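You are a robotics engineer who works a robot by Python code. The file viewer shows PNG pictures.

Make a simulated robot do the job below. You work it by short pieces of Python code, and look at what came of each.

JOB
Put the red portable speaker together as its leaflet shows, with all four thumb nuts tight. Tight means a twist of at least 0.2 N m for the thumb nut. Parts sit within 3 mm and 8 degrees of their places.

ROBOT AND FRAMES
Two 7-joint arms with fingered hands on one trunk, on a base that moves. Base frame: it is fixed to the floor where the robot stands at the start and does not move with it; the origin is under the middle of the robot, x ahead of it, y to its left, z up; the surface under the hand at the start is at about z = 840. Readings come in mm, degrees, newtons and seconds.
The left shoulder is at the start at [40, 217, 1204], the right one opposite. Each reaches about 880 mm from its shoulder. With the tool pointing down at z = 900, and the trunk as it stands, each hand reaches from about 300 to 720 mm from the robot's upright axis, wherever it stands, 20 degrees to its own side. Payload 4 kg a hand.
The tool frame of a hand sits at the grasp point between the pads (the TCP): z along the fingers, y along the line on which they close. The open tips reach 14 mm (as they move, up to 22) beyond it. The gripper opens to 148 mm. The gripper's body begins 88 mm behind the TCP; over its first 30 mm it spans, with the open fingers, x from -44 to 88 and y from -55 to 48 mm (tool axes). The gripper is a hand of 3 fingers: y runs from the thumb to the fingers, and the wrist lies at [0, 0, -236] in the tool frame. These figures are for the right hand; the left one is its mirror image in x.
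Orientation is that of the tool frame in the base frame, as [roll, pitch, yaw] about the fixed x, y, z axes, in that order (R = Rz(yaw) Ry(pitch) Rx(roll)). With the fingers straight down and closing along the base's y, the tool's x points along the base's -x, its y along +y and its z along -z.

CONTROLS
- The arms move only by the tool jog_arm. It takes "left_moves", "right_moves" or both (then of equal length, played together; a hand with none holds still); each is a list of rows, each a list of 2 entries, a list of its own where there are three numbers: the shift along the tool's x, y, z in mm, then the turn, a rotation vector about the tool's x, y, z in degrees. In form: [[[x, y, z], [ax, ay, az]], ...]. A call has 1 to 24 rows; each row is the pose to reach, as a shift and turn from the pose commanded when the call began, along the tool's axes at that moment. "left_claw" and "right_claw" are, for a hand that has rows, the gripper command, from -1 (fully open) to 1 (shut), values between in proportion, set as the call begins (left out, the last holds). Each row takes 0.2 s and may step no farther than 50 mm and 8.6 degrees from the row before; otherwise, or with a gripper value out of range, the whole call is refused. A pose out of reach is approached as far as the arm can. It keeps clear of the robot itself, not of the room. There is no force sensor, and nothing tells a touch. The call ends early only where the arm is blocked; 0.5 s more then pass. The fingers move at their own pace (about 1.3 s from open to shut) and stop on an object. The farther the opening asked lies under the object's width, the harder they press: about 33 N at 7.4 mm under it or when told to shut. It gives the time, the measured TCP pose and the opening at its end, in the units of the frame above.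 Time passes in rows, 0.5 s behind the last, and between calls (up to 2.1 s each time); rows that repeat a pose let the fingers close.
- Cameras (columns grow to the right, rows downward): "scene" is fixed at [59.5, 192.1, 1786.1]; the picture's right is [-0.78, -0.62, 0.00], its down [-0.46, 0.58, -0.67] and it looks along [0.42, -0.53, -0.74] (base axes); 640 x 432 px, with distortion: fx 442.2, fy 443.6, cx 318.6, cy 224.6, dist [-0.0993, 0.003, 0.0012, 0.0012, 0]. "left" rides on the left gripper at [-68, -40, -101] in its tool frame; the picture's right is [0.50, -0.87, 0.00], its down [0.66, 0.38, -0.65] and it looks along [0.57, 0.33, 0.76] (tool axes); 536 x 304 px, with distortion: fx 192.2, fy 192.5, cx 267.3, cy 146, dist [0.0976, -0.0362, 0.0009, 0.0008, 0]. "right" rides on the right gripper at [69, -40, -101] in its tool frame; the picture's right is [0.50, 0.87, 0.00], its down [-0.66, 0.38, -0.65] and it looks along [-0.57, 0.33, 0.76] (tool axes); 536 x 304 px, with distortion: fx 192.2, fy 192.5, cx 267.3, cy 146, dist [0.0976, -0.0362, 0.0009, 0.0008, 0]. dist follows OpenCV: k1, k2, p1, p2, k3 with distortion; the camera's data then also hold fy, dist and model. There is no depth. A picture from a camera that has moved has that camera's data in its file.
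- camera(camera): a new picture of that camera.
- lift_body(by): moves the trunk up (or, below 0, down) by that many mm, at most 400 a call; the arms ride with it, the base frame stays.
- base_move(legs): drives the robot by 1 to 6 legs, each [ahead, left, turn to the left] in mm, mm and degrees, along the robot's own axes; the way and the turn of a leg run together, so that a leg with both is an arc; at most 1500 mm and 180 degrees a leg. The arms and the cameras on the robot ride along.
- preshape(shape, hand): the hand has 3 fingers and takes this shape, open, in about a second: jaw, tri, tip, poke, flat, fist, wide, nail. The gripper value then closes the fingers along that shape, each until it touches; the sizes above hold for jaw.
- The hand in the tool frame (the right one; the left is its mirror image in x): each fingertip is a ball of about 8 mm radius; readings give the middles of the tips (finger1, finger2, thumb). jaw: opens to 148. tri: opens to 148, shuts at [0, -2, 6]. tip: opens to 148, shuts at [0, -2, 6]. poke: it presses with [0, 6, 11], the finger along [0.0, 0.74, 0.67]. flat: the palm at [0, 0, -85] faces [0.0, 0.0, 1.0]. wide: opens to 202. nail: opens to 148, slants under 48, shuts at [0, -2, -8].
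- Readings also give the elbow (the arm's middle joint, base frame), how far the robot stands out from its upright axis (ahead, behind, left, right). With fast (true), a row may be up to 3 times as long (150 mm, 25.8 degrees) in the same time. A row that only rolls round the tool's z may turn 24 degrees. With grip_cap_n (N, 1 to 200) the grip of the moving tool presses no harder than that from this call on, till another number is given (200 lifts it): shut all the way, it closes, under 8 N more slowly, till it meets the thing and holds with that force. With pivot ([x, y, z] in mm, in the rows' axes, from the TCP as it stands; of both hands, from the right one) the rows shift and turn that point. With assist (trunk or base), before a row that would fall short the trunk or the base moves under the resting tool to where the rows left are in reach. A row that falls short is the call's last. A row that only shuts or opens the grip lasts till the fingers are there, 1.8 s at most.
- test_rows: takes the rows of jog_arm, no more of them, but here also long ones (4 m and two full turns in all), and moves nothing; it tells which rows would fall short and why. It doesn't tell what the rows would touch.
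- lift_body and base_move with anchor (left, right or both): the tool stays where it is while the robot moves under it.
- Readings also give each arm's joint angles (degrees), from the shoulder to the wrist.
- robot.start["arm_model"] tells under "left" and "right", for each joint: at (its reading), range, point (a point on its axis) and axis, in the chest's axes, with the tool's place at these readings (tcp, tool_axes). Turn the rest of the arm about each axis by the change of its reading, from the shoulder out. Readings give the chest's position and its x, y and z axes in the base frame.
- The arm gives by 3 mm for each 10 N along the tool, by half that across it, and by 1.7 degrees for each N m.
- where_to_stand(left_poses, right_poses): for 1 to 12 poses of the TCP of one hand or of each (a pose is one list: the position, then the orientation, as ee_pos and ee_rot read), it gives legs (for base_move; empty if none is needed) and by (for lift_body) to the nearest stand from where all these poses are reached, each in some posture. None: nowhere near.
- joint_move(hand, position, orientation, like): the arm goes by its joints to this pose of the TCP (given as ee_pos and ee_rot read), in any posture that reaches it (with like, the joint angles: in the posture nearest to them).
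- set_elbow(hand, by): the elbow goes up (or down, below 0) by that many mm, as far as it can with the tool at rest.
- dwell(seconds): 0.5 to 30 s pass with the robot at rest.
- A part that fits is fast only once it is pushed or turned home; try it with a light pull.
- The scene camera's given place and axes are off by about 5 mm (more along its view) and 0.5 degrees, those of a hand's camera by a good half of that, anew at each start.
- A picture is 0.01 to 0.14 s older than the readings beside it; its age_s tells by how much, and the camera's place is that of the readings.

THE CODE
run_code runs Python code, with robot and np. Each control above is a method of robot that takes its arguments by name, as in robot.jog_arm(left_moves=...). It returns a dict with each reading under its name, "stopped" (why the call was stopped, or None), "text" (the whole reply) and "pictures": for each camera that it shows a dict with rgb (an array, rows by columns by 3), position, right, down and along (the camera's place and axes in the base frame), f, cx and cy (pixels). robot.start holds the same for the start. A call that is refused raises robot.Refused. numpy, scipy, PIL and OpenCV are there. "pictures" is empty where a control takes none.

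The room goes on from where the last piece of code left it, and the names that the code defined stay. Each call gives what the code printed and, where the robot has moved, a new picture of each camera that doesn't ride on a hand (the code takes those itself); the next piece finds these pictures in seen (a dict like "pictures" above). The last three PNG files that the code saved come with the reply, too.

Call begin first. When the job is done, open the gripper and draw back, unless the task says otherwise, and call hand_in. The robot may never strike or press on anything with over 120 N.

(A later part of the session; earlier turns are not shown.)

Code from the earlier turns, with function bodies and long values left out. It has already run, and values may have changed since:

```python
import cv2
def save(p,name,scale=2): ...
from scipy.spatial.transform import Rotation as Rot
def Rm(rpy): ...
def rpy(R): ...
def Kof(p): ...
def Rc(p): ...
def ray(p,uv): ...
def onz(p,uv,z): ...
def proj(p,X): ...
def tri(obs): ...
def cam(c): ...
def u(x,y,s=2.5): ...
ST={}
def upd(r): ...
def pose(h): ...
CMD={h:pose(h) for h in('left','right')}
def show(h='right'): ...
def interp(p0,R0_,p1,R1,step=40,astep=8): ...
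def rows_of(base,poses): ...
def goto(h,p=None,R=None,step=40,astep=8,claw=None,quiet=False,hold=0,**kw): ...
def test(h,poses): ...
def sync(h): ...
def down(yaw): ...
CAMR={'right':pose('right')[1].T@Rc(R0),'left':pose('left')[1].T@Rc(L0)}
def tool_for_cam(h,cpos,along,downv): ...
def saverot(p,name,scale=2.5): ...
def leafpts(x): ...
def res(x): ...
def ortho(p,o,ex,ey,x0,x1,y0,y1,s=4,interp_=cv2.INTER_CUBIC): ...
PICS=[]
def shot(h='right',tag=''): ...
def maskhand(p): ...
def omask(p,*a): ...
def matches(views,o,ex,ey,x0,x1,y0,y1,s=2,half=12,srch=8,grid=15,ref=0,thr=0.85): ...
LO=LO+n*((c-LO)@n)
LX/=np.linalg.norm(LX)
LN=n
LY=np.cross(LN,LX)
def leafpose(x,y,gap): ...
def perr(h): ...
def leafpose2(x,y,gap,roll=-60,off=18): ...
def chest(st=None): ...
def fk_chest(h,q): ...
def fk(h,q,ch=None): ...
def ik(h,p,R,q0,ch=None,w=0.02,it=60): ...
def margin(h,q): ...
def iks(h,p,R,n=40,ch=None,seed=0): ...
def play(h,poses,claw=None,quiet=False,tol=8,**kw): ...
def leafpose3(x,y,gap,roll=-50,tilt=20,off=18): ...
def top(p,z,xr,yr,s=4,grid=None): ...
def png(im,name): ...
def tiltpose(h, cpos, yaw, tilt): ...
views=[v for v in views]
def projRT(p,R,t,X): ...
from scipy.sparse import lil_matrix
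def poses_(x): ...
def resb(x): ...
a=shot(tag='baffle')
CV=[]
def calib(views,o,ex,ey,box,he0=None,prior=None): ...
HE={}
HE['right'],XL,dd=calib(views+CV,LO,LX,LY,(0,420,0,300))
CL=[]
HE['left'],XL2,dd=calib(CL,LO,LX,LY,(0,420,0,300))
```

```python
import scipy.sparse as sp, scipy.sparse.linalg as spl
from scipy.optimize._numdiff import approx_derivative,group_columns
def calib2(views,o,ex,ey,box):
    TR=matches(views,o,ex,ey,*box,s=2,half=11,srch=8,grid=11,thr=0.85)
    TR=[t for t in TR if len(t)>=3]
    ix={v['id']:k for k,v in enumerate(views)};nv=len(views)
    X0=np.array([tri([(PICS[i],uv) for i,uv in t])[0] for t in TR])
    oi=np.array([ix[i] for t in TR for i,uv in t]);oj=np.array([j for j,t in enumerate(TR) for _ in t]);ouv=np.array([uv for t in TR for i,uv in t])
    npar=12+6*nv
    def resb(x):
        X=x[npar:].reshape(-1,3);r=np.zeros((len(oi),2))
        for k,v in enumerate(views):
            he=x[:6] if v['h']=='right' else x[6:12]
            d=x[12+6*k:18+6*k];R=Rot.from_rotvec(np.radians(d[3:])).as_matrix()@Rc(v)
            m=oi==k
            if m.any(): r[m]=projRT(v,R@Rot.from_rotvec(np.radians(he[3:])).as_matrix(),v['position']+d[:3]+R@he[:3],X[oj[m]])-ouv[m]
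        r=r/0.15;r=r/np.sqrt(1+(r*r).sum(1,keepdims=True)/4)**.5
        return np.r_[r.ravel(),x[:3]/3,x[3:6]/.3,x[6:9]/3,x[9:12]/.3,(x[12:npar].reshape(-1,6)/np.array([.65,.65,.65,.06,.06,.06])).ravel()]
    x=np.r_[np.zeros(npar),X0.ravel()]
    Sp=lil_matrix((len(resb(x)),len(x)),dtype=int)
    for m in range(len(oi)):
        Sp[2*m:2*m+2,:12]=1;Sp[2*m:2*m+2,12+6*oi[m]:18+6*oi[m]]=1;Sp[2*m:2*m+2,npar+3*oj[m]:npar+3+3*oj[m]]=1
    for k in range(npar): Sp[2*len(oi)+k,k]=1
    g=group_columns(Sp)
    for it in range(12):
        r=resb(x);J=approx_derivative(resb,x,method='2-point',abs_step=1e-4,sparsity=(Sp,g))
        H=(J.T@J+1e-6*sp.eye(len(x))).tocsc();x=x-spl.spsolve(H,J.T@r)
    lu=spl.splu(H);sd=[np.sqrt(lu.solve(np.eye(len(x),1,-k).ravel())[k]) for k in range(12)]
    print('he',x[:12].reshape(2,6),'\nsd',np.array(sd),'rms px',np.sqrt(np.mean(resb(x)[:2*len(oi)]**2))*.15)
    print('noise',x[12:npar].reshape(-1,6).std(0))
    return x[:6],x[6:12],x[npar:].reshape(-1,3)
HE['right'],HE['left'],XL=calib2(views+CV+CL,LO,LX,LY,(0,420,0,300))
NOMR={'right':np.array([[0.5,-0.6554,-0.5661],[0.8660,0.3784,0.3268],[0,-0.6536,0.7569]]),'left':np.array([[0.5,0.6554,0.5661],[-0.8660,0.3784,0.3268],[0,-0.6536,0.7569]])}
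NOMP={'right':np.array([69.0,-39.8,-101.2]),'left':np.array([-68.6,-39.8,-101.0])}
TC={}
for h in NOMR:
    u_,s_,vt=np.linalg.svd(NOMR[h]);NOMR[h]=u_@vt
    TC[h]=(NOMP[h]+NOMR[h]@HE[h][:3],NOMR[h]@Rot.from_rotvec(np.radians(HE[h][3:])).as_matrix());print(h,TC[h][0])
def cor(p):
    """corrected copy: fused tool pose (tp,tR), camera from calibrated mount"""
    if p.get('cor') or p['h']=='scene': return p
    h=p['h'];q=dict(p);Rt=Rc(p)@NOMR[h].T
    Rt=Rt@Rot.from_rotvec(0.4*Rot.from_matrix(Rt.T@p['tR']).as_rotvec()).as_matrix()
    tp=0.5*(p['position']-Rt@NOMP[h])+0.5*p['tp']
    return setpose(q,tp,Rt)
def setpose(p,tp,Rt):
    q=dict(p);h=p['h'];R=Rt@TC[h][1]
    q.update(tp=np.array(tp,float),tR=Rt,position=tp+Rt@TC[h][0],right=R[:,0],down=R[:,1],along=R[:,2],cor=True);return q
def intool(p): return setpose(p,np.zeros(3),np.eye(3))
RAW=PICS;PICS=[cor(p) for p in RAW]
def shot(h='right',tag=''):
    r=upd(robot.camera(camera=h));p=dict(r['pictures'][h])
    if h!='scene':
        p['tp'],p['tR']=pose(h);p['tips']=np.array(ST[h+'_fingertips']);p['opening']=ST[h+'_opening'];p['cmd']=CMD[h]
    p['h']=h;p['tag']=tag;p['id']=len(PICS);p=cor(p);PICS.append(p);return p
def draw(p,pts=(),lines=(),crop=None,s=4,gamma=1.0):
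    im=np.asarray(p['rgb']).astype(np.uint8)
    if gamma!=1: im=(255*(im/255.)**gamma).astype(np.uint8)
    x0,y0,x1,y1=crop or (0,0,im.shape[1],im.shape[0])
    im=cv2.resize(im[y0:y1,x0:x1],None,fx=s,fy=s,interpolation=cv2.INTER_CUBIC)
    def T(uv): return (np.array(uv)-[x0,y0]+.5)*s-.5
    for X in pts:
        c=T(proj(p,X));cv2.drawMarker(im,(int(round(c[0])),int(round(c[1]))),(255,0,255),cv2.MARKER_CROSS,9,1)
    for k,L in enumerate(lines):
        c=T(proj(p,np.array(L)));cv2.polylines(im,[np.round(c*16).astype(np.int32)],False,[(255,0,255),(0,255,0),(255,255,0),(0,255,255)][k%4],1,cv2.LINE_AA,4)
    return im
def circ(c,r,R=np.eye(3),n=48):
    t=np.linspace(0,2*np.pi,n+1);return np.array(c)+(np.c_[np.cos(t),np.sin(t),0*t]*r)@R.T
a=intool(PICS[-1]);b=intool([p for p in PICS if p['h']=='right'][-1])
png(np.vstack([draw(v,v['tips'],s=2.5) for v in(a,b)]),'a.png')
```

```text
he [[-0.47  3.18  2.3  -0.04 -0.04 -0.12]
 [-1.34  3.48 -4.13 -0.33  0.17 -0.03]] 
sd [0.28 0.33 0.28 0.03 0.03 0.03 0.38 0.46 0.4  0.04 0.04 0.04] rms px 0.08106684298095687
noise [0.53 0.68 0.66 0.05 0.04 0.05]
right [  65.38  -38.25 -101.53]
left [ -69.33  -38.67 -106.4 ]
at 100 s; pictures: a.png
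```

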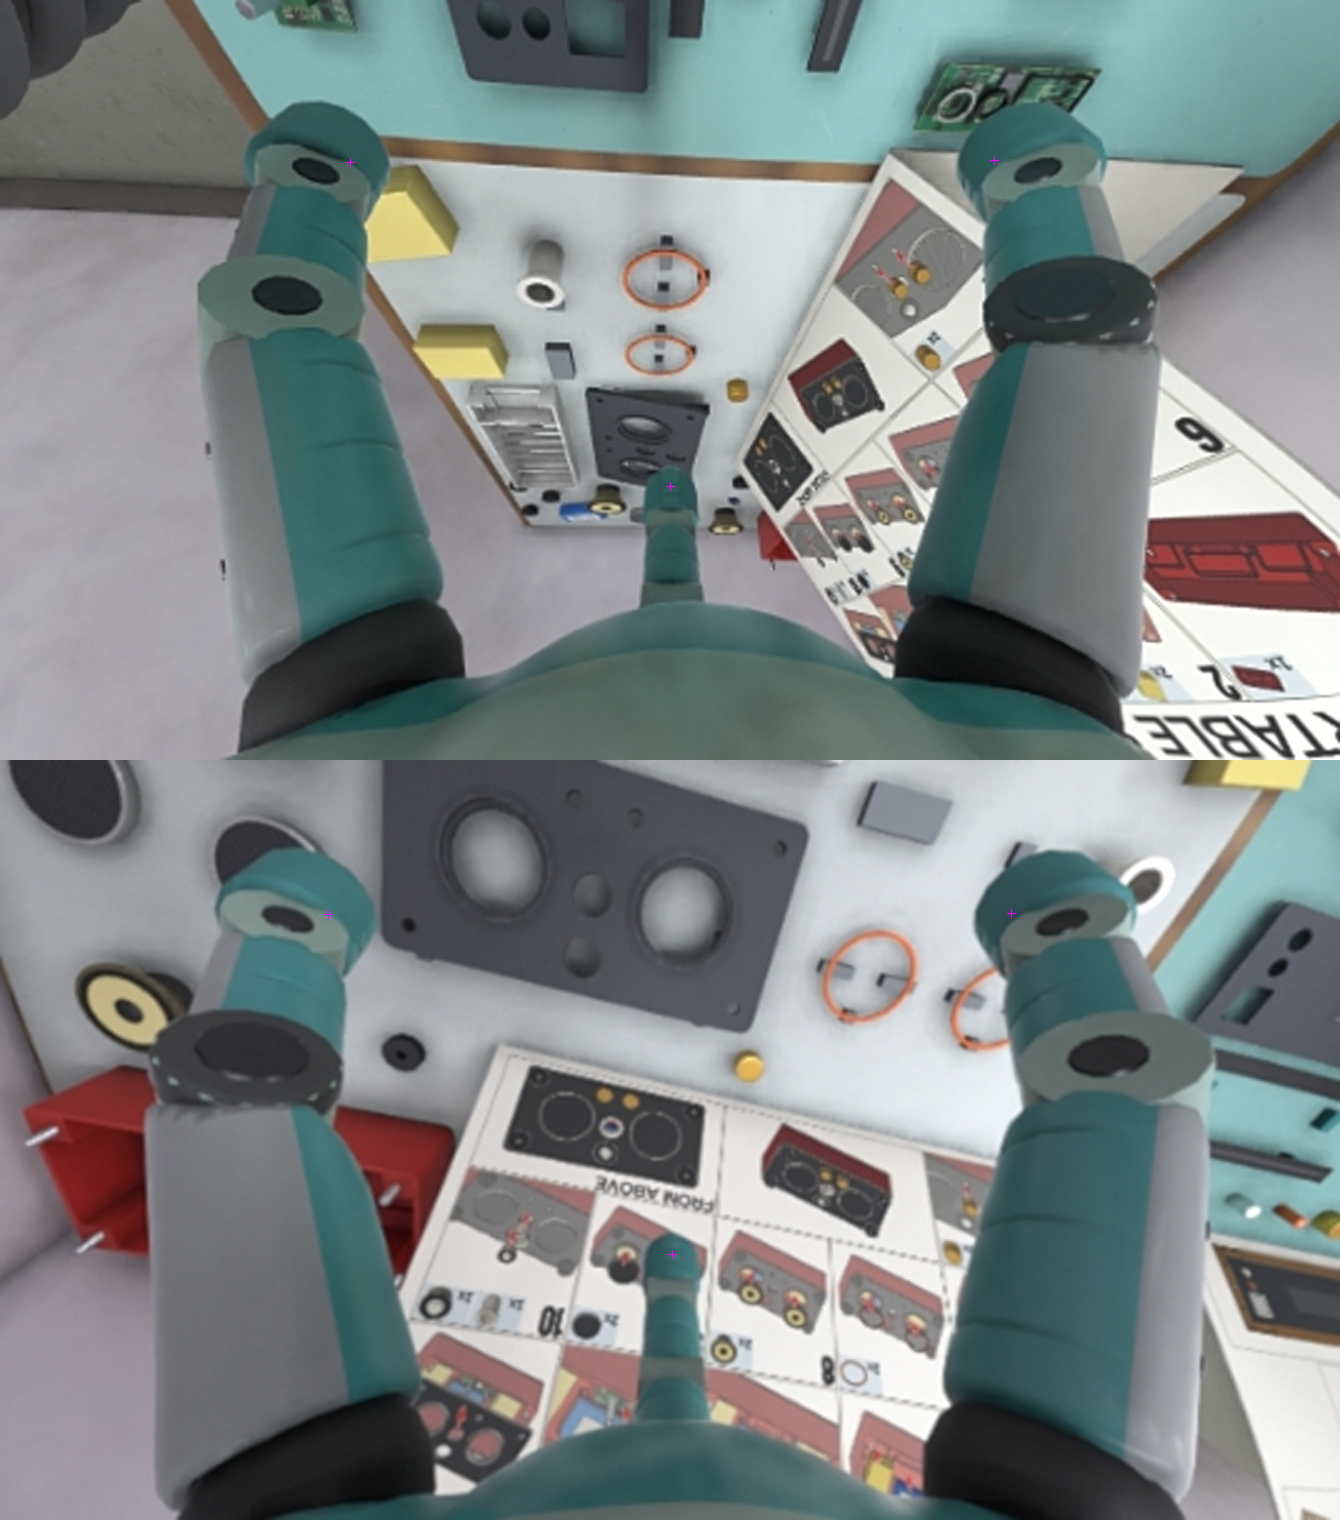

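```python
def grip(h,c,n=1,cap=None,quiet=False):
    kw={} if cap is None else dict(grip_cap_n=cap)
    play(h,[CMD[h]]*n,claw=c,quiet=True,**kw)
    if not quiet: print(h,ST[h+'_shape'],'claw',round(c,3),'open',ST[h+'_opening'],np.array(ST[h+'_fingertips']).tolist())
def shape(h,s): upd(robot.preshape(shape=s,hand=h))
goto('left',[430,20,1060],down(-30))
goto('right',[400,-330,1060],down(180))
GT={}
for s_ in ['jaw','tri','tip','nail']:
    shape('right',s_);GT[s_]=[]
    for c in [-1,-0.5,0,0.3,0.6,0.8,1]:
        grip('right',c);GT[s_].append((c,ST['right_opening'],np.array(ST['right_fingertips'])))
```

```text
t=101.3 left pos [ 432.    20.7 1059.9] rot [179.9  -0.1 -30. ] open 147.9 q [  98.   17.  -82.  106. -122.  121.  108.] elb [ 395.  294. 1254.] stopped None
t=103.9 right pos [ 402.5 -326.5 1061.3] rot [ 180.     0.2 -180. ] open 147.9 q [-29. 134.  23. 119. -81.  73. 111.] elb [ 190. -475. 1420.] stopped None
right jaw claw -1 open 147.9 [[70.5, 40.5, 6.5], [-70.5, 41.5, 6.2], [-0.3, -82.1, 5.7]]
right jaw claw -0.5 open 105.0 [[54.6, 30.5, 6.4], [-54.4, 31.2, 6.3], [-0.6, -62.4, 5.9]]
right jaw claw 0 open 73.3 [[38.2, 21.8, 6.2], [-38.8, 21.7, 5.9], [0.5, -45.5, 5.6]]
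right jaw claw 0.3 open 49.9 [[29.2, 16.7, 5.7], [-29.0, 17.8, 6.1], [0.3, -33.0, 5.2]]
right jaw claw 0.6 open 29.3 [[19.1, 11.2, 5.5], [-17.8, 11.4, 6.3], [0.2, -22.6, 4.9]]
right jaw claw 0.8 open 15.3 [[10.3, 5.4, 3.9], [-10.4, 6.0, 3.9], [0.1, -13.2, 5.2]]
right jaw claw 1 open 0.1 [[5.0, 4.0, 6.1], [-4.8, 3.7, 5.2], [-0.5, -5.2, 5.9]]
right tri claw -1 open 146.8 [[70.2, 40.5, 5.8], [-70.6, 41.2, 6.2], [0.4, -83.4, 5.9]]
right tri claw -0.5 open 107.3 [[53.7, 30.9, 6.1], [-54.3, 30.9, 5.9], [-0.2, -63.1, 6.0]]
right tri claw 0 open 72.9 [[38.2, 21.7, 6.1], [-38.5, 21.6, 5.5], [-0.2, -43.9, 6.1]]
right tri claw 0.3 open 48.9 [[27.1, 15.7, 5.8], [-26.8, 16.4, 6.2], [0.4, -33.3, 6.3]]
right tri claw 0.6 open 27.7 [[14.5, 8.4, 5.0], [-14.3, 8.4, 3.9], [0.7, -18.4, 3.8]]
right tri claw 0.8 open 14.3 [[12.0, 7.0, 6.2], [-12.0, 6.9, 6.0], [-0.7, -14.7, 4.9]]
right tri claw 1 open 0.0 [[4.8, 3.2, 6.1], [-4.8, 3.5, 5.7], [-0.1, -5.4, 4.4]]
right tip claw -1 open 147.7 [[71.7, 40.5, 6.0], [-70.9, 39.6, 5.4], [-0.1, -83.0, 6.5]]
right tip claw -0.5 open 105.4 [[55.4, 32.2, 6.5], [-54.5, 31.8, 6.2], [-0.4, -62.6, 5.9]]
right tip claw 0 open 73.1 [[39.1, 22.2, 5.6], [-37.4, 21.9, 6.0], [0.3, -45.5, 6.3]]
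right tip claw 0.3 open 47.8 [[26.7, 16.4, 4.9], [-27.0, 15.3, 5.6], [0.8, -31.5, 5.5]]
right tip claw 0.6 open 27.9 [[18.4, 9.6, 5.7], [-17.5, 11.0, 6.2], [0.4, -22.3, 5.6]]
right tip claw 0.8 open 13.3 [[7.4, 4.7, 4.0], [-7.9, 3.8, 3.4], [0.3, -11.1, 3.8]]
right tip claw 1 open 0.0 [[5.0, 3.4, 5.6], [-5.1, 3.6, 5.8], [-0.2, -4.7, 4.6]]
right nail claw -1 open 147.3 [[70.6, 40.5, 5.0], [-70.9, 40.9, 5.9], [-0.6, -83.1, 5.7]]
right nail claw -0.5 open 104.3 [[55.0, 31.0, 5.9], [-53.6, 31.0, 6.0], [0.1, -63.2, 4.9]]
right nail claw 0 open 70.6 [[34.1, 20.4, 4.9], [-32.3, 18.9, 4.7], [-0.2, -42.2, 5.0]]
right nail claw 0.3 open 51.1 [[27.8, 16.6, -6.0], [-28.0, 16.2, -6.4], [0.2, -34.6, -5.2]]
right nail claw 0.6 open 27.8 [[16.6, 9.6, -9.2], [-17.1, 9.9, -9.0], [0.1, -22.0, -8.7]]
right nail claw 0.8 open 13.7 [[12.7, 6.8, -9.3], [-11.4, 7.0, -8.4], [-0.2, -14.8, -8.6]]
right nail claw 1 open 0.0 [[4.7, 1.8, -7.1], [-6.3, 3.2, -7.2], [-0.2, -4.8, -8.0]]
at 142 s; pictures: scene
```

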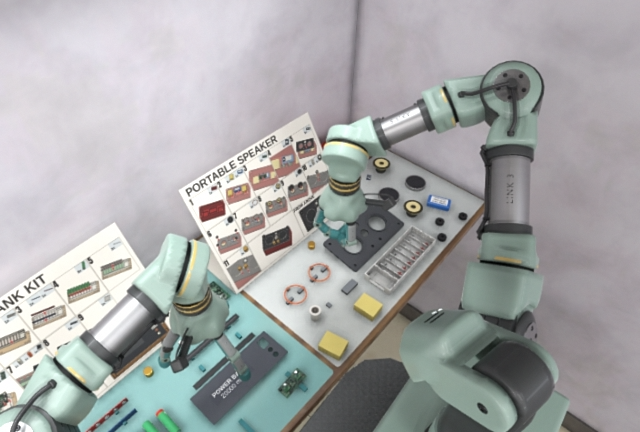

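```python
def claw_for(o): return 1-o/74.0
goto('right',[430,-300,1000],down(150))
p,R=tool_for_cam('left',[430,-40,1060],[0,-1,-0.12],[0,0,1]);print(p,rpy(R))
test('left',interp(*CMD['left'],p,R))
```

```text
t=143.7 right pos [ 432.4 -298.2 1000.9] rot [179.9   0.2 149.8] open 0.0 q [-43. 137.  28. 117. -86.  65. 151.] elb [ 250. -456. 1388.] stopped None
[ 429.09 -166.35 1038.54] [155.49 -35.71 -52.12]
every row is in reach
left fingertips at the last pose, as now bent (base frame): [[360.0, -140.0, 1006.0], [430.0, -231.0, 1090.0], [502.0, -140.0, 1006.0]]
at 144 s; pictures: scene
```

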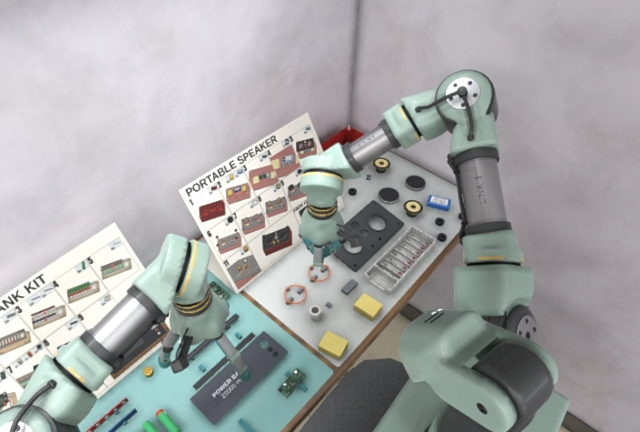

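```python
p,R=tool_for_cam('left',[430,0,1090],[0,-1,0.0],[0,0,1])
goto('left',p,R)
ims=[]
for s_,o in [('nail',0),('nail',25),('jaw',0),('jaw',25),('jaw',45),('jaw',70)]:
    if ST['right_shape']!=s_: shape('right',s_)
    grip('right',claw_for(o),n=4);a=shot('left')
    im=ortho(a,[430,-300,0],[-1,0,0],[0,0,1],-110,110,975,1175,2.4)
    ims.append(im)
png(np.vstack([np.hstack(ims[:3]),np.hstack(ims[3:])]),'a.png')
```

```text
t=145.8 left pos [ 430.8 -126.2 1083.5] rot [150.  -41.2 -48.4] open 147.9 q [  72.   17.  -59.  111. -121.   83.   94.] elb [ 383.  295. 1106.] stopped None
right nail claw 1.0 open 0.0 [[4.7, 1.8, -7.1], [-6.3, 3.2, -7.2], [-0.6, -5.7, -8.9]]
right nail claw 0.662 open 23.5 [[18.6, 10.1, -8.3], [-18.3, 10.1, -8.1], [0.0, -19.7, -8.4]]
right jaw claw 1.0 open 0.2 [[4.7, 2.7, 7.1], [-4.5, 3.1, 5.8], [0.1, -5.9, 5.1]]
right jaw claw 0.662 open 24.0 [[17.3, 10.2, 6.1], [-17.6, 9.8, 4.8], [-0.1, -20.5, 5.9]]
right jaw claw 0.392 open 44.7 [[27.1, 15.0, 6.0], [-27.0, 14.7, 5.8], [0.0, -31.1, 5.7]]
right jaw claw 0.054 open 69.2 [[36.8, 20.4, 6.0], [-36.7, 21.3, 6.4], [0.2, -41.9, 5.9]]
at 160 s; pictures: scene, a.png
```

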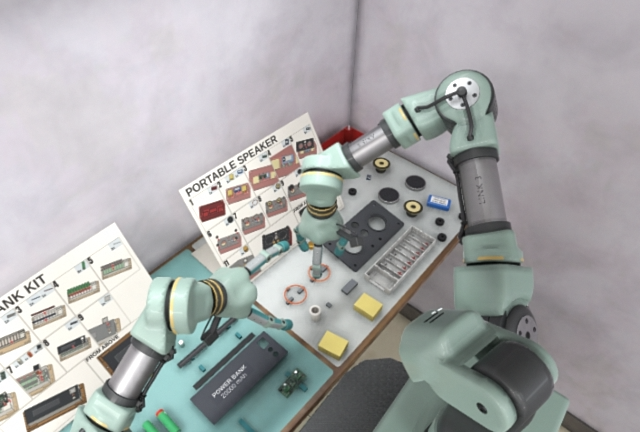

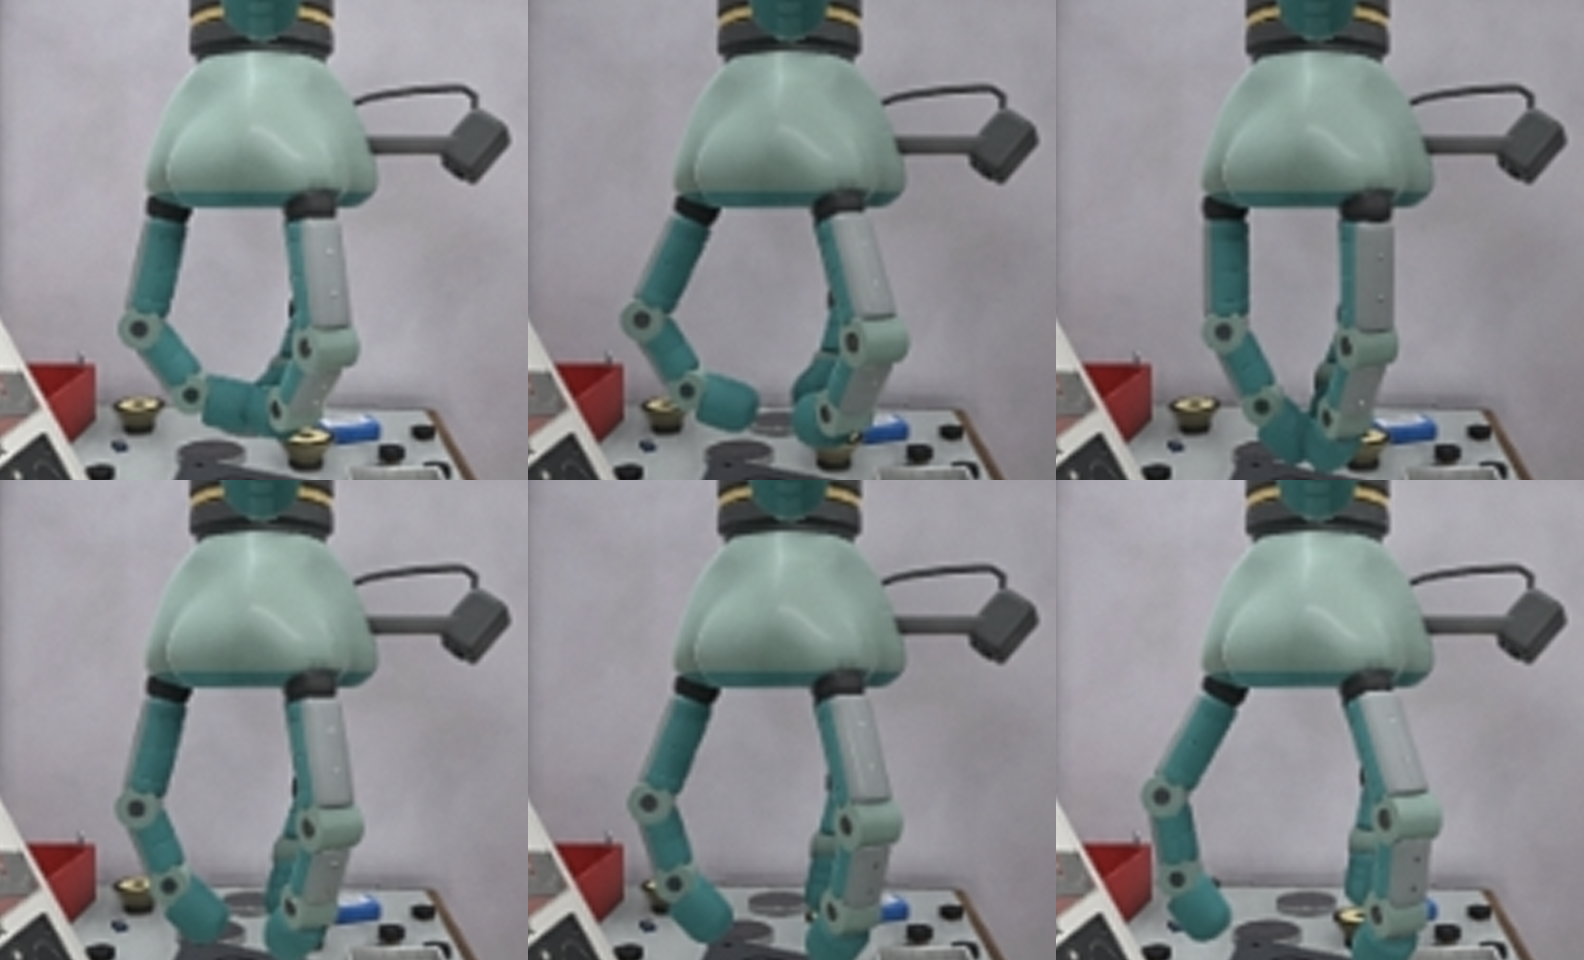

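```python
shape('right','jaw');grip('right',-1,quiet=True)
goto('right',[400,-520,1060],down(170))
def lookpose(h,tgt,yaw,zt,off=15,tilt=0):
    R=down(yaw)@Rot.from_rotvec(CAMR[h][:,0]*np.radians(tilt)).as_matrix()
    c=R@TC[h][0];c[2]=0;c/=np.linalg.norm(c)
    p=np.array([tgt[0],tgt[1],zt])-c*off
    return p,R
PV=[]
goto('left',[380,-40,1020],down(-30))
for yaw in [-60,-10,-110,-150]:
    goto('left',*lookpose('left',(337,-77),yaw,925,10));PV.append(shot('left','pcb'))
def around(p,X,half=50,s=6,**k):
    c=proj(p,np.array(X,float));x0=int(np.clip(c[0]-half,0,536-2*half));y0=int(np.clip(c[1]-half,0,304-2*half))
    return draw(p,crop=(x0,y0,x0+2*half,y0+2*half),s=s,**k),(x0,y0)
def sheet(vs,X,name,half=50,s=6,cols=2,**k):
    ims=[];o=[]
    for v in vs:
        im,o_=around(v,X,half,s,**k);ims.append(im);o.append(o_)
    while len(ims)%cols: ims.append(np.zeros_like(ims[0]))
    png(np.vstack([np.hstack(ims[i:i+cols]) for i in range(0,len(ims),cols)]),name)
    global SH;SH=dict(vs=vs,o=o,s=s,w=2*half*s,cols=cols)
def shuv(x,y):
    w=SH['w'];k=int(x//w)+SH['cols']*int(y//w)
    return SH['vs'][k],(np.array([x%w,y%w])+.5)/SH['s']-.5+SH['o'][k]
def shtri(*pts): return tri([shuv(*p) for p in pts])
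sheet(PV,[337,-77,865],'a.png',half=60,s=5,gamma=0.7)
```

```text
t=163.1 right pos [ 398.6 -520.7 1059.8] rot [179.8  -0.1 169.7] open 146.8 q [-18. 120.   4.  97. -87.  86.  84.] elb [ 123. -533. 1366.] stopped None
t=165.9 left pos [ 381.8  -41.  1020.9] rot [179.8  -0.1 -29.8] open 147.9 q [  92.    8.  -82.  110. -126.  119.  122.] elb [ 406.  239. 1223.] stopped None
t=167.2 left pos [337.4 -87.2 923.5] rot [179.8  -0.1 -60. ] open 147.9 q [  84.    0.  -92.  111. -132.  109.  106.] elb [ 404.  186. 1165.] stopped None
t=168.9 left pos [345.6 -84.8 924.3] rot [179.8   0.3  -9.9] open 147.9 q [  79.    1.  -86.  110. -140.  120.  147.] elb [ 399.  187. 1130.] stopped None
t=172.2 left pos [330.2 -83.8 924. ] rot [-179.9   -0.2 -110. ] open 147.9 q [  91.   -0.  -98.  112. -123.   98.   63.] elb [ 406.  183. 1202.] stopped None
t=173.6 left pos [327.2 -78.6 922.9] rot [-179.6   -0.2 -150.3] open 147.9 q [  94.   -0. -102.  114. -119.   91.   26.] elb [ 404.  185. 1224.] stopped None
at 174 s; pictures: scene, a.png
```

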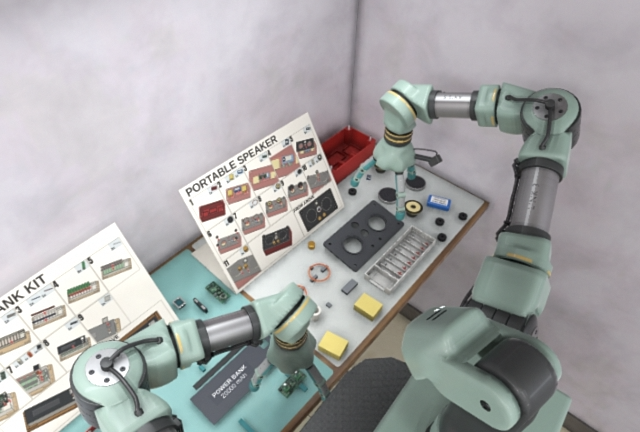

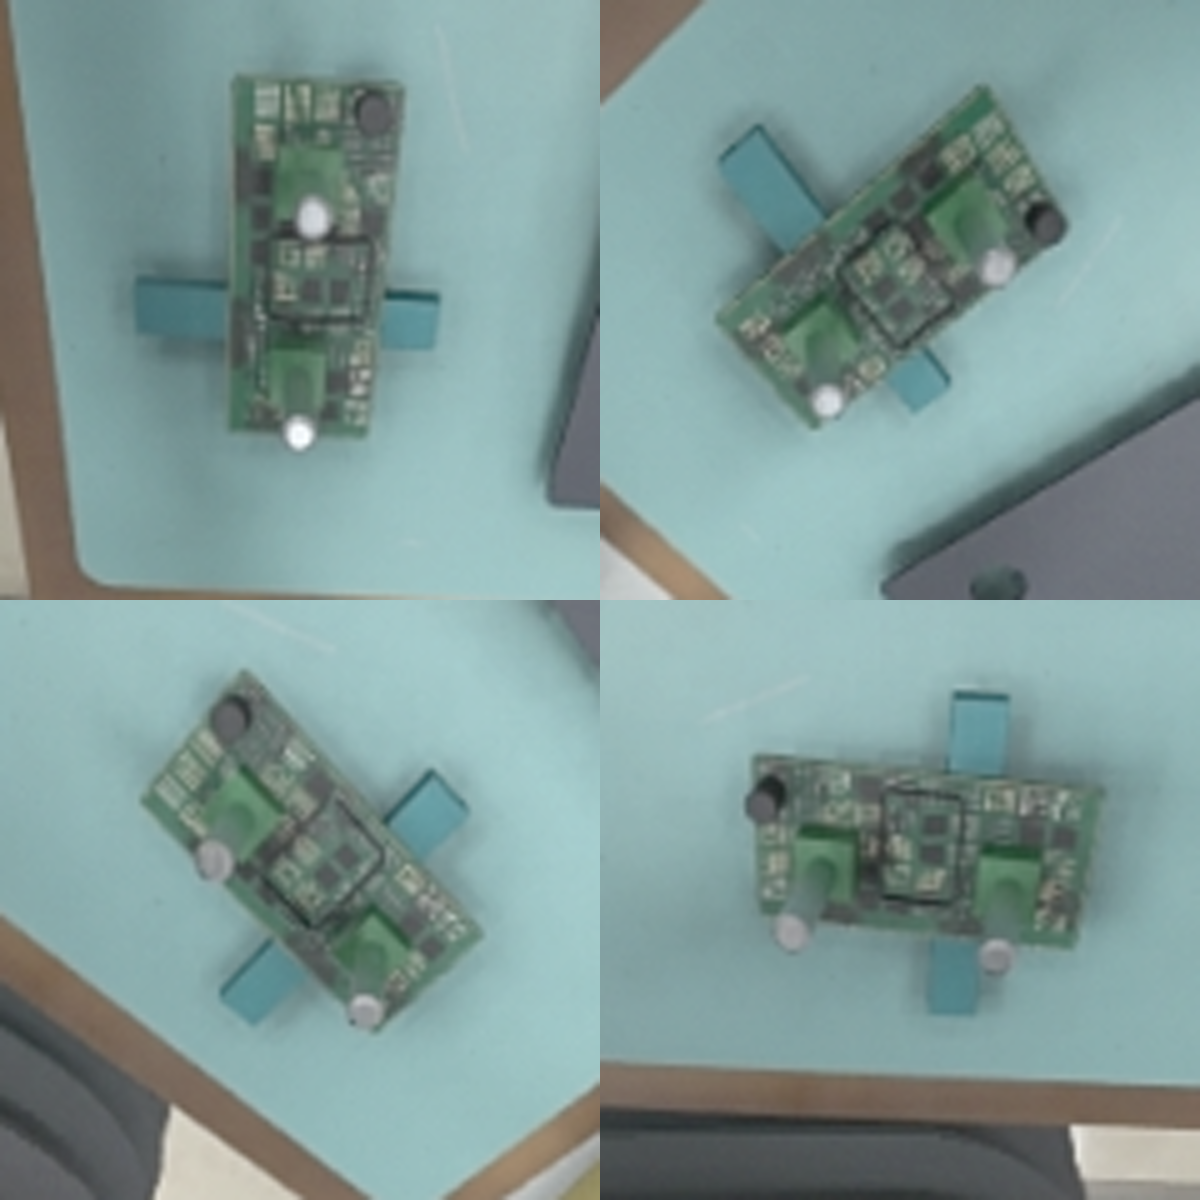

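```python
np.set_printoptions(precision=1)
F={'shaftL':[(313,217),(995,267),(213,861),(792,932)],'shaftR':[(299,433),(827,401),(365,1012),(997,957)],'cap':[(372,112),(1046,222),(230,716),(765,803)],
'cFL':[(234,74),(984,84),(141,800),(760,913)],'cBL':[(406,81),(1068,225),(246,670),(754,755)],'cFR':[(228,432),(715,318),(375,1034),(1077,947)],'cBR':[(368,437),(813,431),(484,936),(1105,788)],
'sockBL':[(373,240),(955,305),(336,800),(884,790)],'sockBR':[(368,321),(903,346),(384,855),(962,796)],'sockFR':[(268,318),(840,265),(312,927),(959,904)],'riserF1':[(136,281),(754,130),(222,997),(927,1013)],'riserB':[(440,298),(947,386),(433,776),(951,697)]}
for k,v in F.items(): print(k,*shtri(*v))
```

```text
shaftL [337.8 -58.8 877.7] [0.6, 0.9, 0.9, 0.1]
shaftR [335.8 -92.4 882.9] [0.5, 0.8, 0.6, 0.2]
cap [348.1 -52.2 846.7] [0.5, 0.7, 0.9, 0.4]
cFL [324.7 -48.4 839.8] [0.4, 1.0, 0.4, 0.2]
cBL [354.  -50.1 839.2] [1.4, 0.7, 0.3, 0.5]
cFR [ 321.  -111.5  848.9] [0.3, 0.1, 0.5, 0.3]
cBR [ 350.6 -112.9  849.3] [0.4, 0.6, 0.5, 0.2]
sockBL [349.8 -74.2 845.7] [0.9, 0.8, 0.3, 0.4]
sockBR [349.2 -87.6 847.8] [0.7, 0.3, 0.7, 0.3]
sockFR [329.6 -87.2 846.9] [0.9, 0.5, 1.1, 0.9]
riserF1 [304.  -82.8 843.2] [0.7, 1.4, 0.1, 0.5]
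riserB [363.5 -86.1 842.9] [0.9, 1.2, 0.4, 0.6]
at 174 s; pictures: none, as the robot has not moved
```

```python
goto('left',[380,60,1050],down(-60))
BV=[]
for pos,yaw,tilt in [((500,-660,1060),130,-15),((440,-720,1050),150,-20)]:
    R=down(yaw)@Rot.from_rotvec(CAMR['right'][:,0]*np.radians(tilt)).as_matrix()
    try: goto('right',pos,R)
    except RuntimeError: pass
    BV.append(shot(tag='box'))
BV+= [[p for p in PICS if p['tag']=='survey' and p['h']=='right'][-1],[p for p in PICS if p['tag']=='cal' and p['h']=='right'][1]]
sheet(BV,[690,-740,890],'a.png',half=90,s=4,gamma=0.7)
```

```text
t=176.4 left pos [ 382.    60.5 1048.1] rot [179.9  -0.4 -60. ] open 147.9 q [ 101.   25.  -86.  121. -114.  112.   90.] elb [ 379.  342. 1270.] stopped None
t=178.2 right pos [ 500.4 -660.7 1059. ] rot [172.5  12.9 129.1] open 146.8 q [-40. 119.  16.  62. -79.  75. 102.] elb [ 184. -532. 1329.] stopped None
t=180.1 right pos [ 437.6 -718.7 1049. ] rot [169.4  17.  148. ] open 146.8 q [-28. 107.  14.  58. -82.  80.  68.] elb [ 122. -566. 1285.] stopped None
at 180 s; pictures: scene, a.png
```

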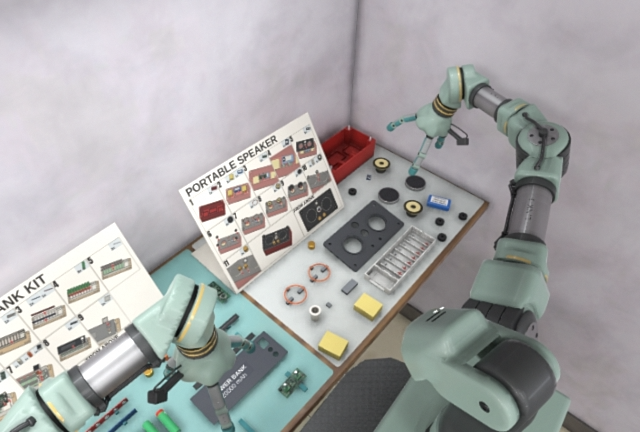

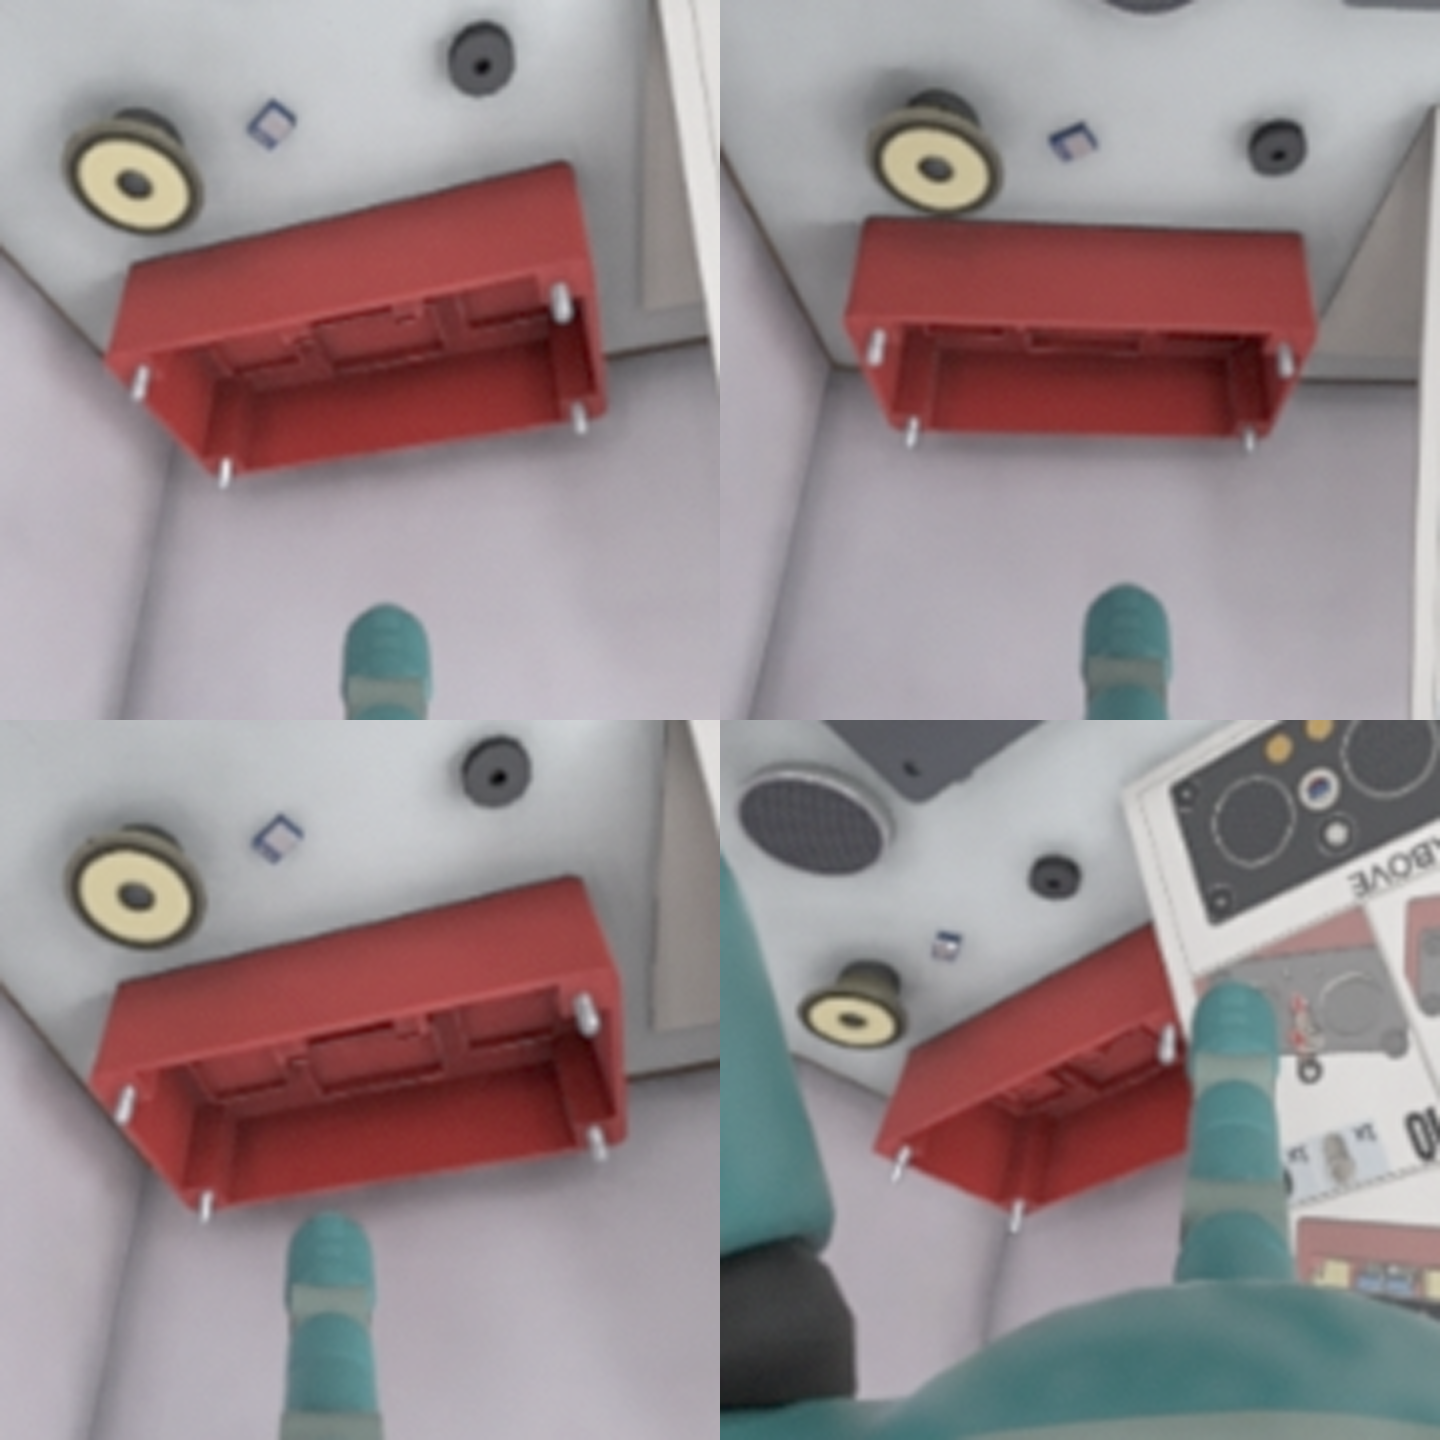

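```python
F={'FR top':[(138,394),(875,359),(123,1116),(897,1175)],'FL top':[(564,314),(1287,370),(591,1026),(1167,1056)],'BR top':[(224,482),(910,442),(204,1217),(1015,1227)],'BL top':[(582,428),(1250,446),(601,1153)],
'FR base':[(146,369),(880,334),(130,1090),(906,1151)],'FL base':[(558,287),(1283,346),(582,999),(1168,1032)],
'drv':[(134,183),(936,168),(137,896),(852,1019)],'nut':[(483,65),(1278,155),(498,776),(1053,884)],'mod':[(273,125),(1073,143),(278,839),(947,946)],'botFR':[(133,267),(866,219),(120,984),(911,1050)],'botFL':[(570,163),(1301,235),(580,878)],'leafBack':[(645,309),(656,1030)]}
for k,v in F.items(): print(k,*shtri(*v))
for z in(837,):
    print('table corner',onz(*shuv(831,368),z),'back edge',onz(*shuv(1400,382),z),onz(*shuv(700,342),z),'right edge',onz(*shuv(725,160),z),onz(*shuv(10,258),z))
# room corner line: intersection of vertical planes
for pt in [(125,700),(165,480),(755,700),(820,410),(95,1420),(143,1180),(988,1340),(1003,1250)]:
    v,uv=shuv(*pt);d=ray(v,uv)[0];o=v['position'];print([ (o+d*(x-o[0])/d[0]).round(0) for x in(790,820)])
```

```text
FR top [ 644.5 -838.   916. ] [0.2, 0.1, 0.3, 0.4]
FL top [ 655.2 -638.5  917.6] [0.4, 0.6, 0.3, 0.2]
BR top [ 733.7 -842.9  915.5] [0.2, 0.2, 0.1, 0.2]
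BL top [ 752.5 -643.   910.5] [0.5, 0.4, 0.1]
FR base [ 644.3 -837.2  901.8] [0.4, 0.3, 0.1, 0.2]
FL base [ 654.5 -638.9  903.7] [0.2, 0.5, 0.2, 0.5]
drv [ 569.7 -797.4  869.6] [0.2, 0.5, 0.6, 0.3]
nut [ 578.6 -650.   853.5] [0.5, 0.4, 0.1, 0.2]
mod [ 580.  -740.9  843.2] [0.4, 0.4, 0.2, 0.2]
botFR [ 632.5 -849.6  838.4] [0.6, 0.4, 0.3, 0.4]
botFL [ 648.5 -624.3  836.3] [0.1, 0.1, 0.1]
leafBack [ 746.9 -600.8  847.5] [0.0, 0.0]
table corner [ 777.1 -917.   837. ] back edge [ 798.8 -526.1  837. ] [ 799.3 -572.4  837. ] right edge [ 596.3 -904.1  837. ] [ 609.2 -906.   837. ]
[array([ 790., -925., 1013.]), array([ 820., -948., 1003.])]
[array([ 790., -927.,  866.]), array([ 820., -951.,  844.])]
[array([ 790., -923., 1045.]), array([ 820., -937., 1040.])]
[array([ 790., -924.,  862.]), array([ 820., -938.,  845.])]
[array([ 790., -924.,  986.]), array([ 820., -945.,  974.])]
[array([ 790., -925.,  839.]), array([ 820., -947.,  815.])]
[array([ 790., -927.,  947.]), array([ 820., -969.,  932.])]
[array([ 790., -931.,  892.]), array([ 820., -975.,  873.])]
at 180 s; pictures: none, as the robot has not moved
```

```python
goto('right',[380,-560,1060],down(170))
goto('left',[300,380,1000],down(-100))
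p,R=tiltpose('left',[250,470,1050],-90,-10);goto('left',p,R);a=shot('left');save(a,'a.png',3)
print(ST['stands out'])
for ps in [[717,-741,885,180,0,-90],[717,-741,885,180,0,90],[640,-741,885,180,0,90],[580,-741,850,180,0,180]]:
    print(ps,robot.where_to_stand(right_poses=[ps])['text'].replace('\n',' '))
```

```text
t=181.6 right pos [ 378.1 -559.9 1059.9] rot [180.    0.2 169.8] open 146.8 q [-11. 114.   0.  94. -94.  93.  77.] elb [  97. -548. 1343.] stopped None
t=184.1 left pos [301.5 378.3 999.9] rot [-179.8   -0.2  -99.9] open 147.9 q [ 107.   85. -100.  136. -122.  114.    4.] elb [  98.  580. 1216.] stopped None
t=185.2 left pos [203.3 385.8 963.2] rot [174.9  -8.8 -89.6] open 147.9 q [ 103.  103. -101.  143. -116.  111.    5.] elb [  -9.  579. 1180.] stopped None
[467.0, 276.0, 649.0, 650.0]
[717, -741, 885, 180, 0, -90] legs: [[75.0, -375.0, 0.0], [0.0, 0.0, 30.0]] by: -200.0
[717, -741, 885, 180, 0, 90] legs: [[75.0, -375.0, 0.0], [0.0, 0.0, 30.0]] by: -200.0
[640, -741, 885, 180, 0, 90] legs: [[75.0, -375.0, 0.0], [0.0, 0.0, 15.0]] by: -200.0
[580, -741, 850, 180, 0, 180] legs: [[75.0, -300.0, 0.0]] by: -200.0
at 185 s; pictures: scene, a.png
```

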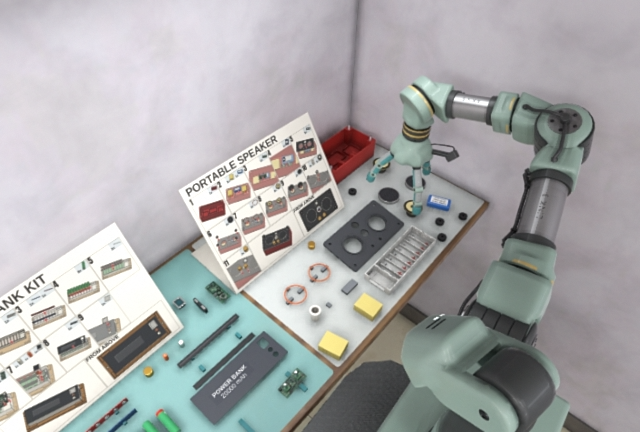

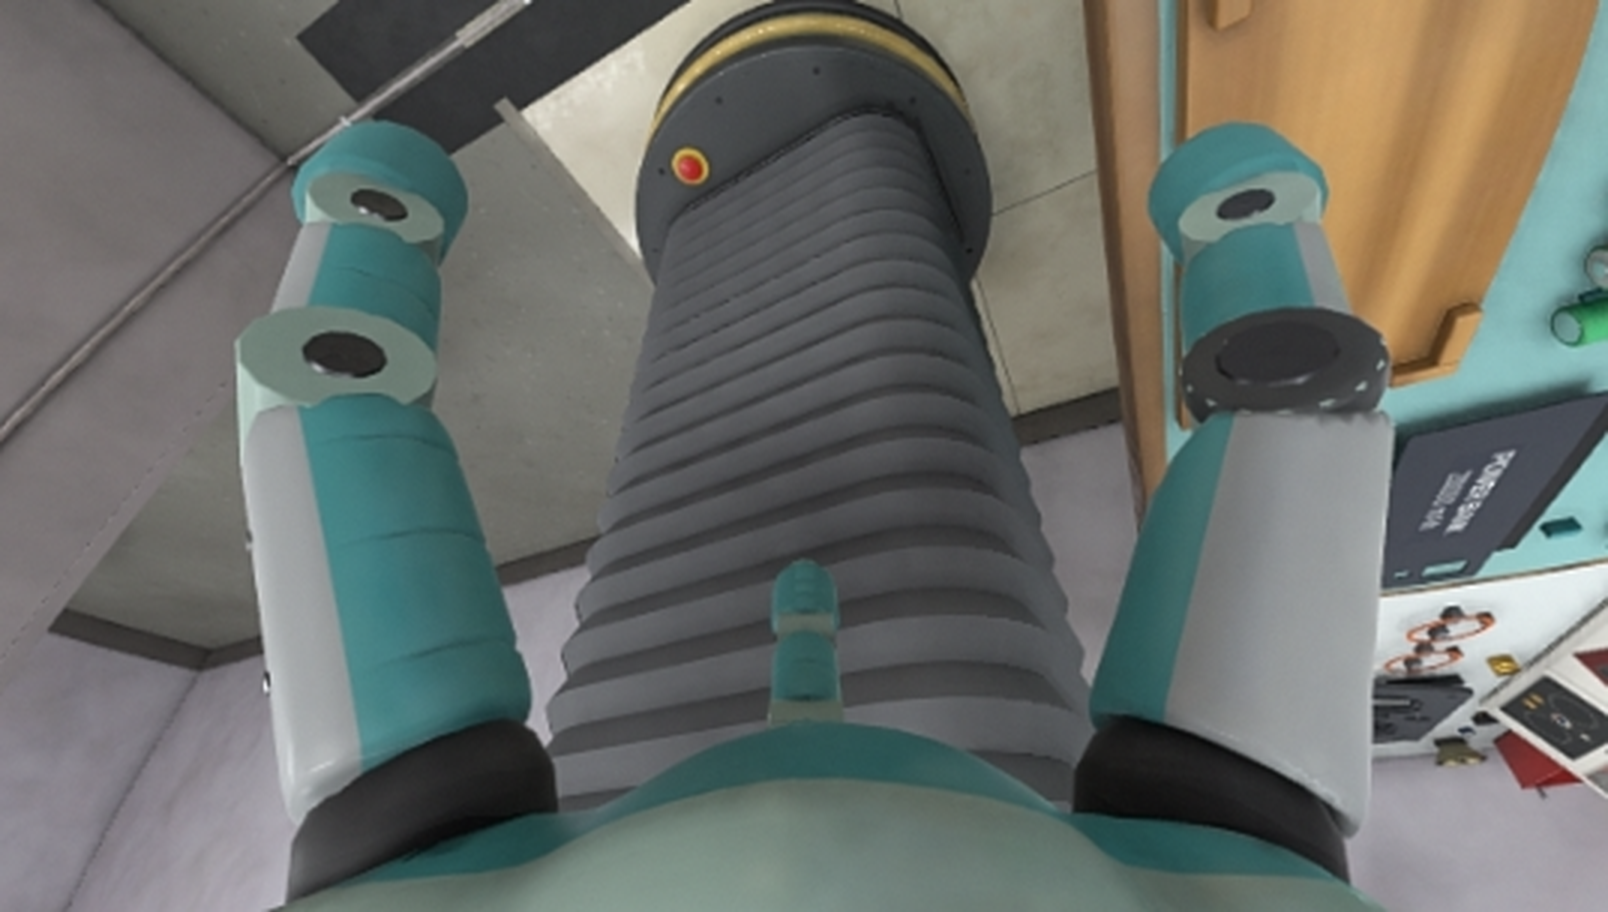

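```python
def fuse(h,k=0.6):
    a=shot(h);p0,R0_=CMD[h]
    CMD[h]=(p0+k*(a['tp']-p0),R0_@Rot.from_rotvec(k*Rot.from_matrix(R0_.T@a['tR']).as_rotvec()).as_matrix());return a
def arrive(h,p,R=None,n=2,**kw):
    R=CMD[h][1] if R is None else R
    goto(h,p,R,quiet=True,**kw)
    for i in range(n):
        a=fuse(h,0.7 if i==0 else 0.5);goto(h,p,R,quiet=True)
    a=shot(h);print('arrive',h,a['tp'],'err',a['tp']-p,np.degrees(Rot.from_matrix(a['tR']@R.T).as_rotvec()),'q',np.array(ST[h+'_joint angles']).round(0))
    return a
def tilted(yaw,n):
    n=np.array(n,float)/np.linalg.norm(n);ax=np.cross([0,0,1],n);s=np.linalg.norm(ax)
    return (Rot.from_rotvec(ax/s*np.arcsin(s)).as_matrix() if s>1e-9 else np.eye(3))@down(yaw)
goto('left',[330,200,1020],down(-70))
nP=np.array([0.009,0.152,0.988]);Rg=tilted(-63,nP);sh=np.array([335.8,-92.4,882.9])
grip('left',claw_for(26))
goto('left',sh+nP*70,Rg)
a=arrive('left',sh+nP*25,Rg)
png(draw(a,[sh,sh+nP*25,sh-nP*6,[337.8,-58.8,877.7]],crop=(168,40,368,240),s=5,gamma=.7),'a.png')
```

```text
>> ['left hand out of reach, approached as far as the arm can: row 1 (row 1: joint 4 at its end (1 is at the shoulder); short by 19.0 mm and 2.0 degrees)']
!! STOP/SHORT None err [-114.5  170.8  -53.3] [ -9.3   3.1 -18.3]
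t=185.9 left pos [215.5 370.8 966.7] rot [175.2  -8.5 -88. ] open 147.9 q [ 104.   99. -101.  144. -116.  110.   11.] elb [  11.  583. 1185.] stopped None
Traceback (most recent call last):
  File "code37", line 15, in <module>
    goto('left',[330,200,1020],down(-70))
    ~~~~^^^^^^^^^^^^^^^^^^^^^^^^^^^^^^^^^
  File "code3", line 45, in goto
    return play(h,ps+[ps[-1]]*hold,claw,quiet,**kw)
  File "code14", line 16, in play
    raise RuntimeError('move fell short')
RuntimeError: move fell short
at 186 s; pictures: scene
```

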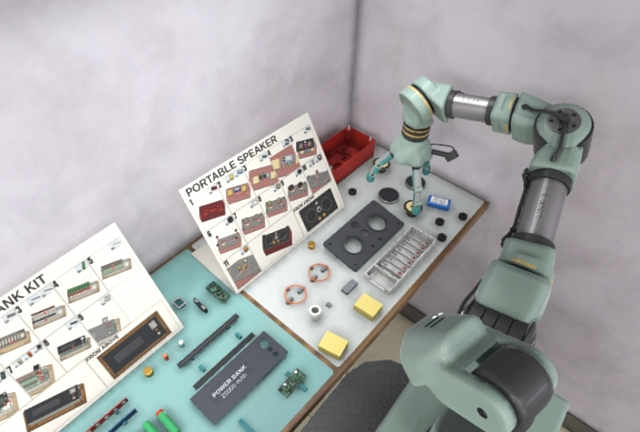

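```python
goto('left',[340,370,1010],down(-80))
goto('left',[380,150,1020],down(-70))
nP=np.array([0.009,0.152,0.988]);Rg=tilted(-63,nP);sh=np.array([335.8,-92.4,882.9])
grip('left',claw_for(26))
goto('left',sh+nP*70,Rg)
a=arrive('left',sh+nP*25,Rg)
png(draw(a,[sh,sh+nP*25,sh-nP*6,[337.8,-58.8,877.7]],crop=(168,40,368,240),s=5,gamma=.7),'a.png')
```

```text
t=187.2 left pos [ 337.4  369.2 1007.7] rot [179.7   0.3 -80. ] open 147.9 q [ 104.   78.  -96.  130. -121.  116.   23.] elb [ 138.  568. 1220.] stopped None
t=189.0 left pos [ 379.4  151.3 1016.4] rot [-180.     0.5  -69.9] open 147.9 q [  99.   40.  -89.  128. -117.  112.   72.] elb [ 338.  427. 1245.] stopped None
left jaw claw 0.649 open 25.3 [[-16.4, 8.7, 5.1], [15.2, 8.2, 5.6], [-0.2, -19.8, 5.0]]
t=194.0 left pos [335.2 -79.8 949.9] rot [175.5  -7.4 -62.7] open 25.7 q [  84.    6.  -86.  118. -130.  105.  105.] elb [ 405.  228. 1165.] stopped None
arrive left [335.4 -88.  906.6] err [-0.6  0.6 -1. ] [ 0.2  0.1 -0.1] q [  80.    5.  -91.  116. -134.  102.  105.]
at 196 s; pictures: scene, a.png
```

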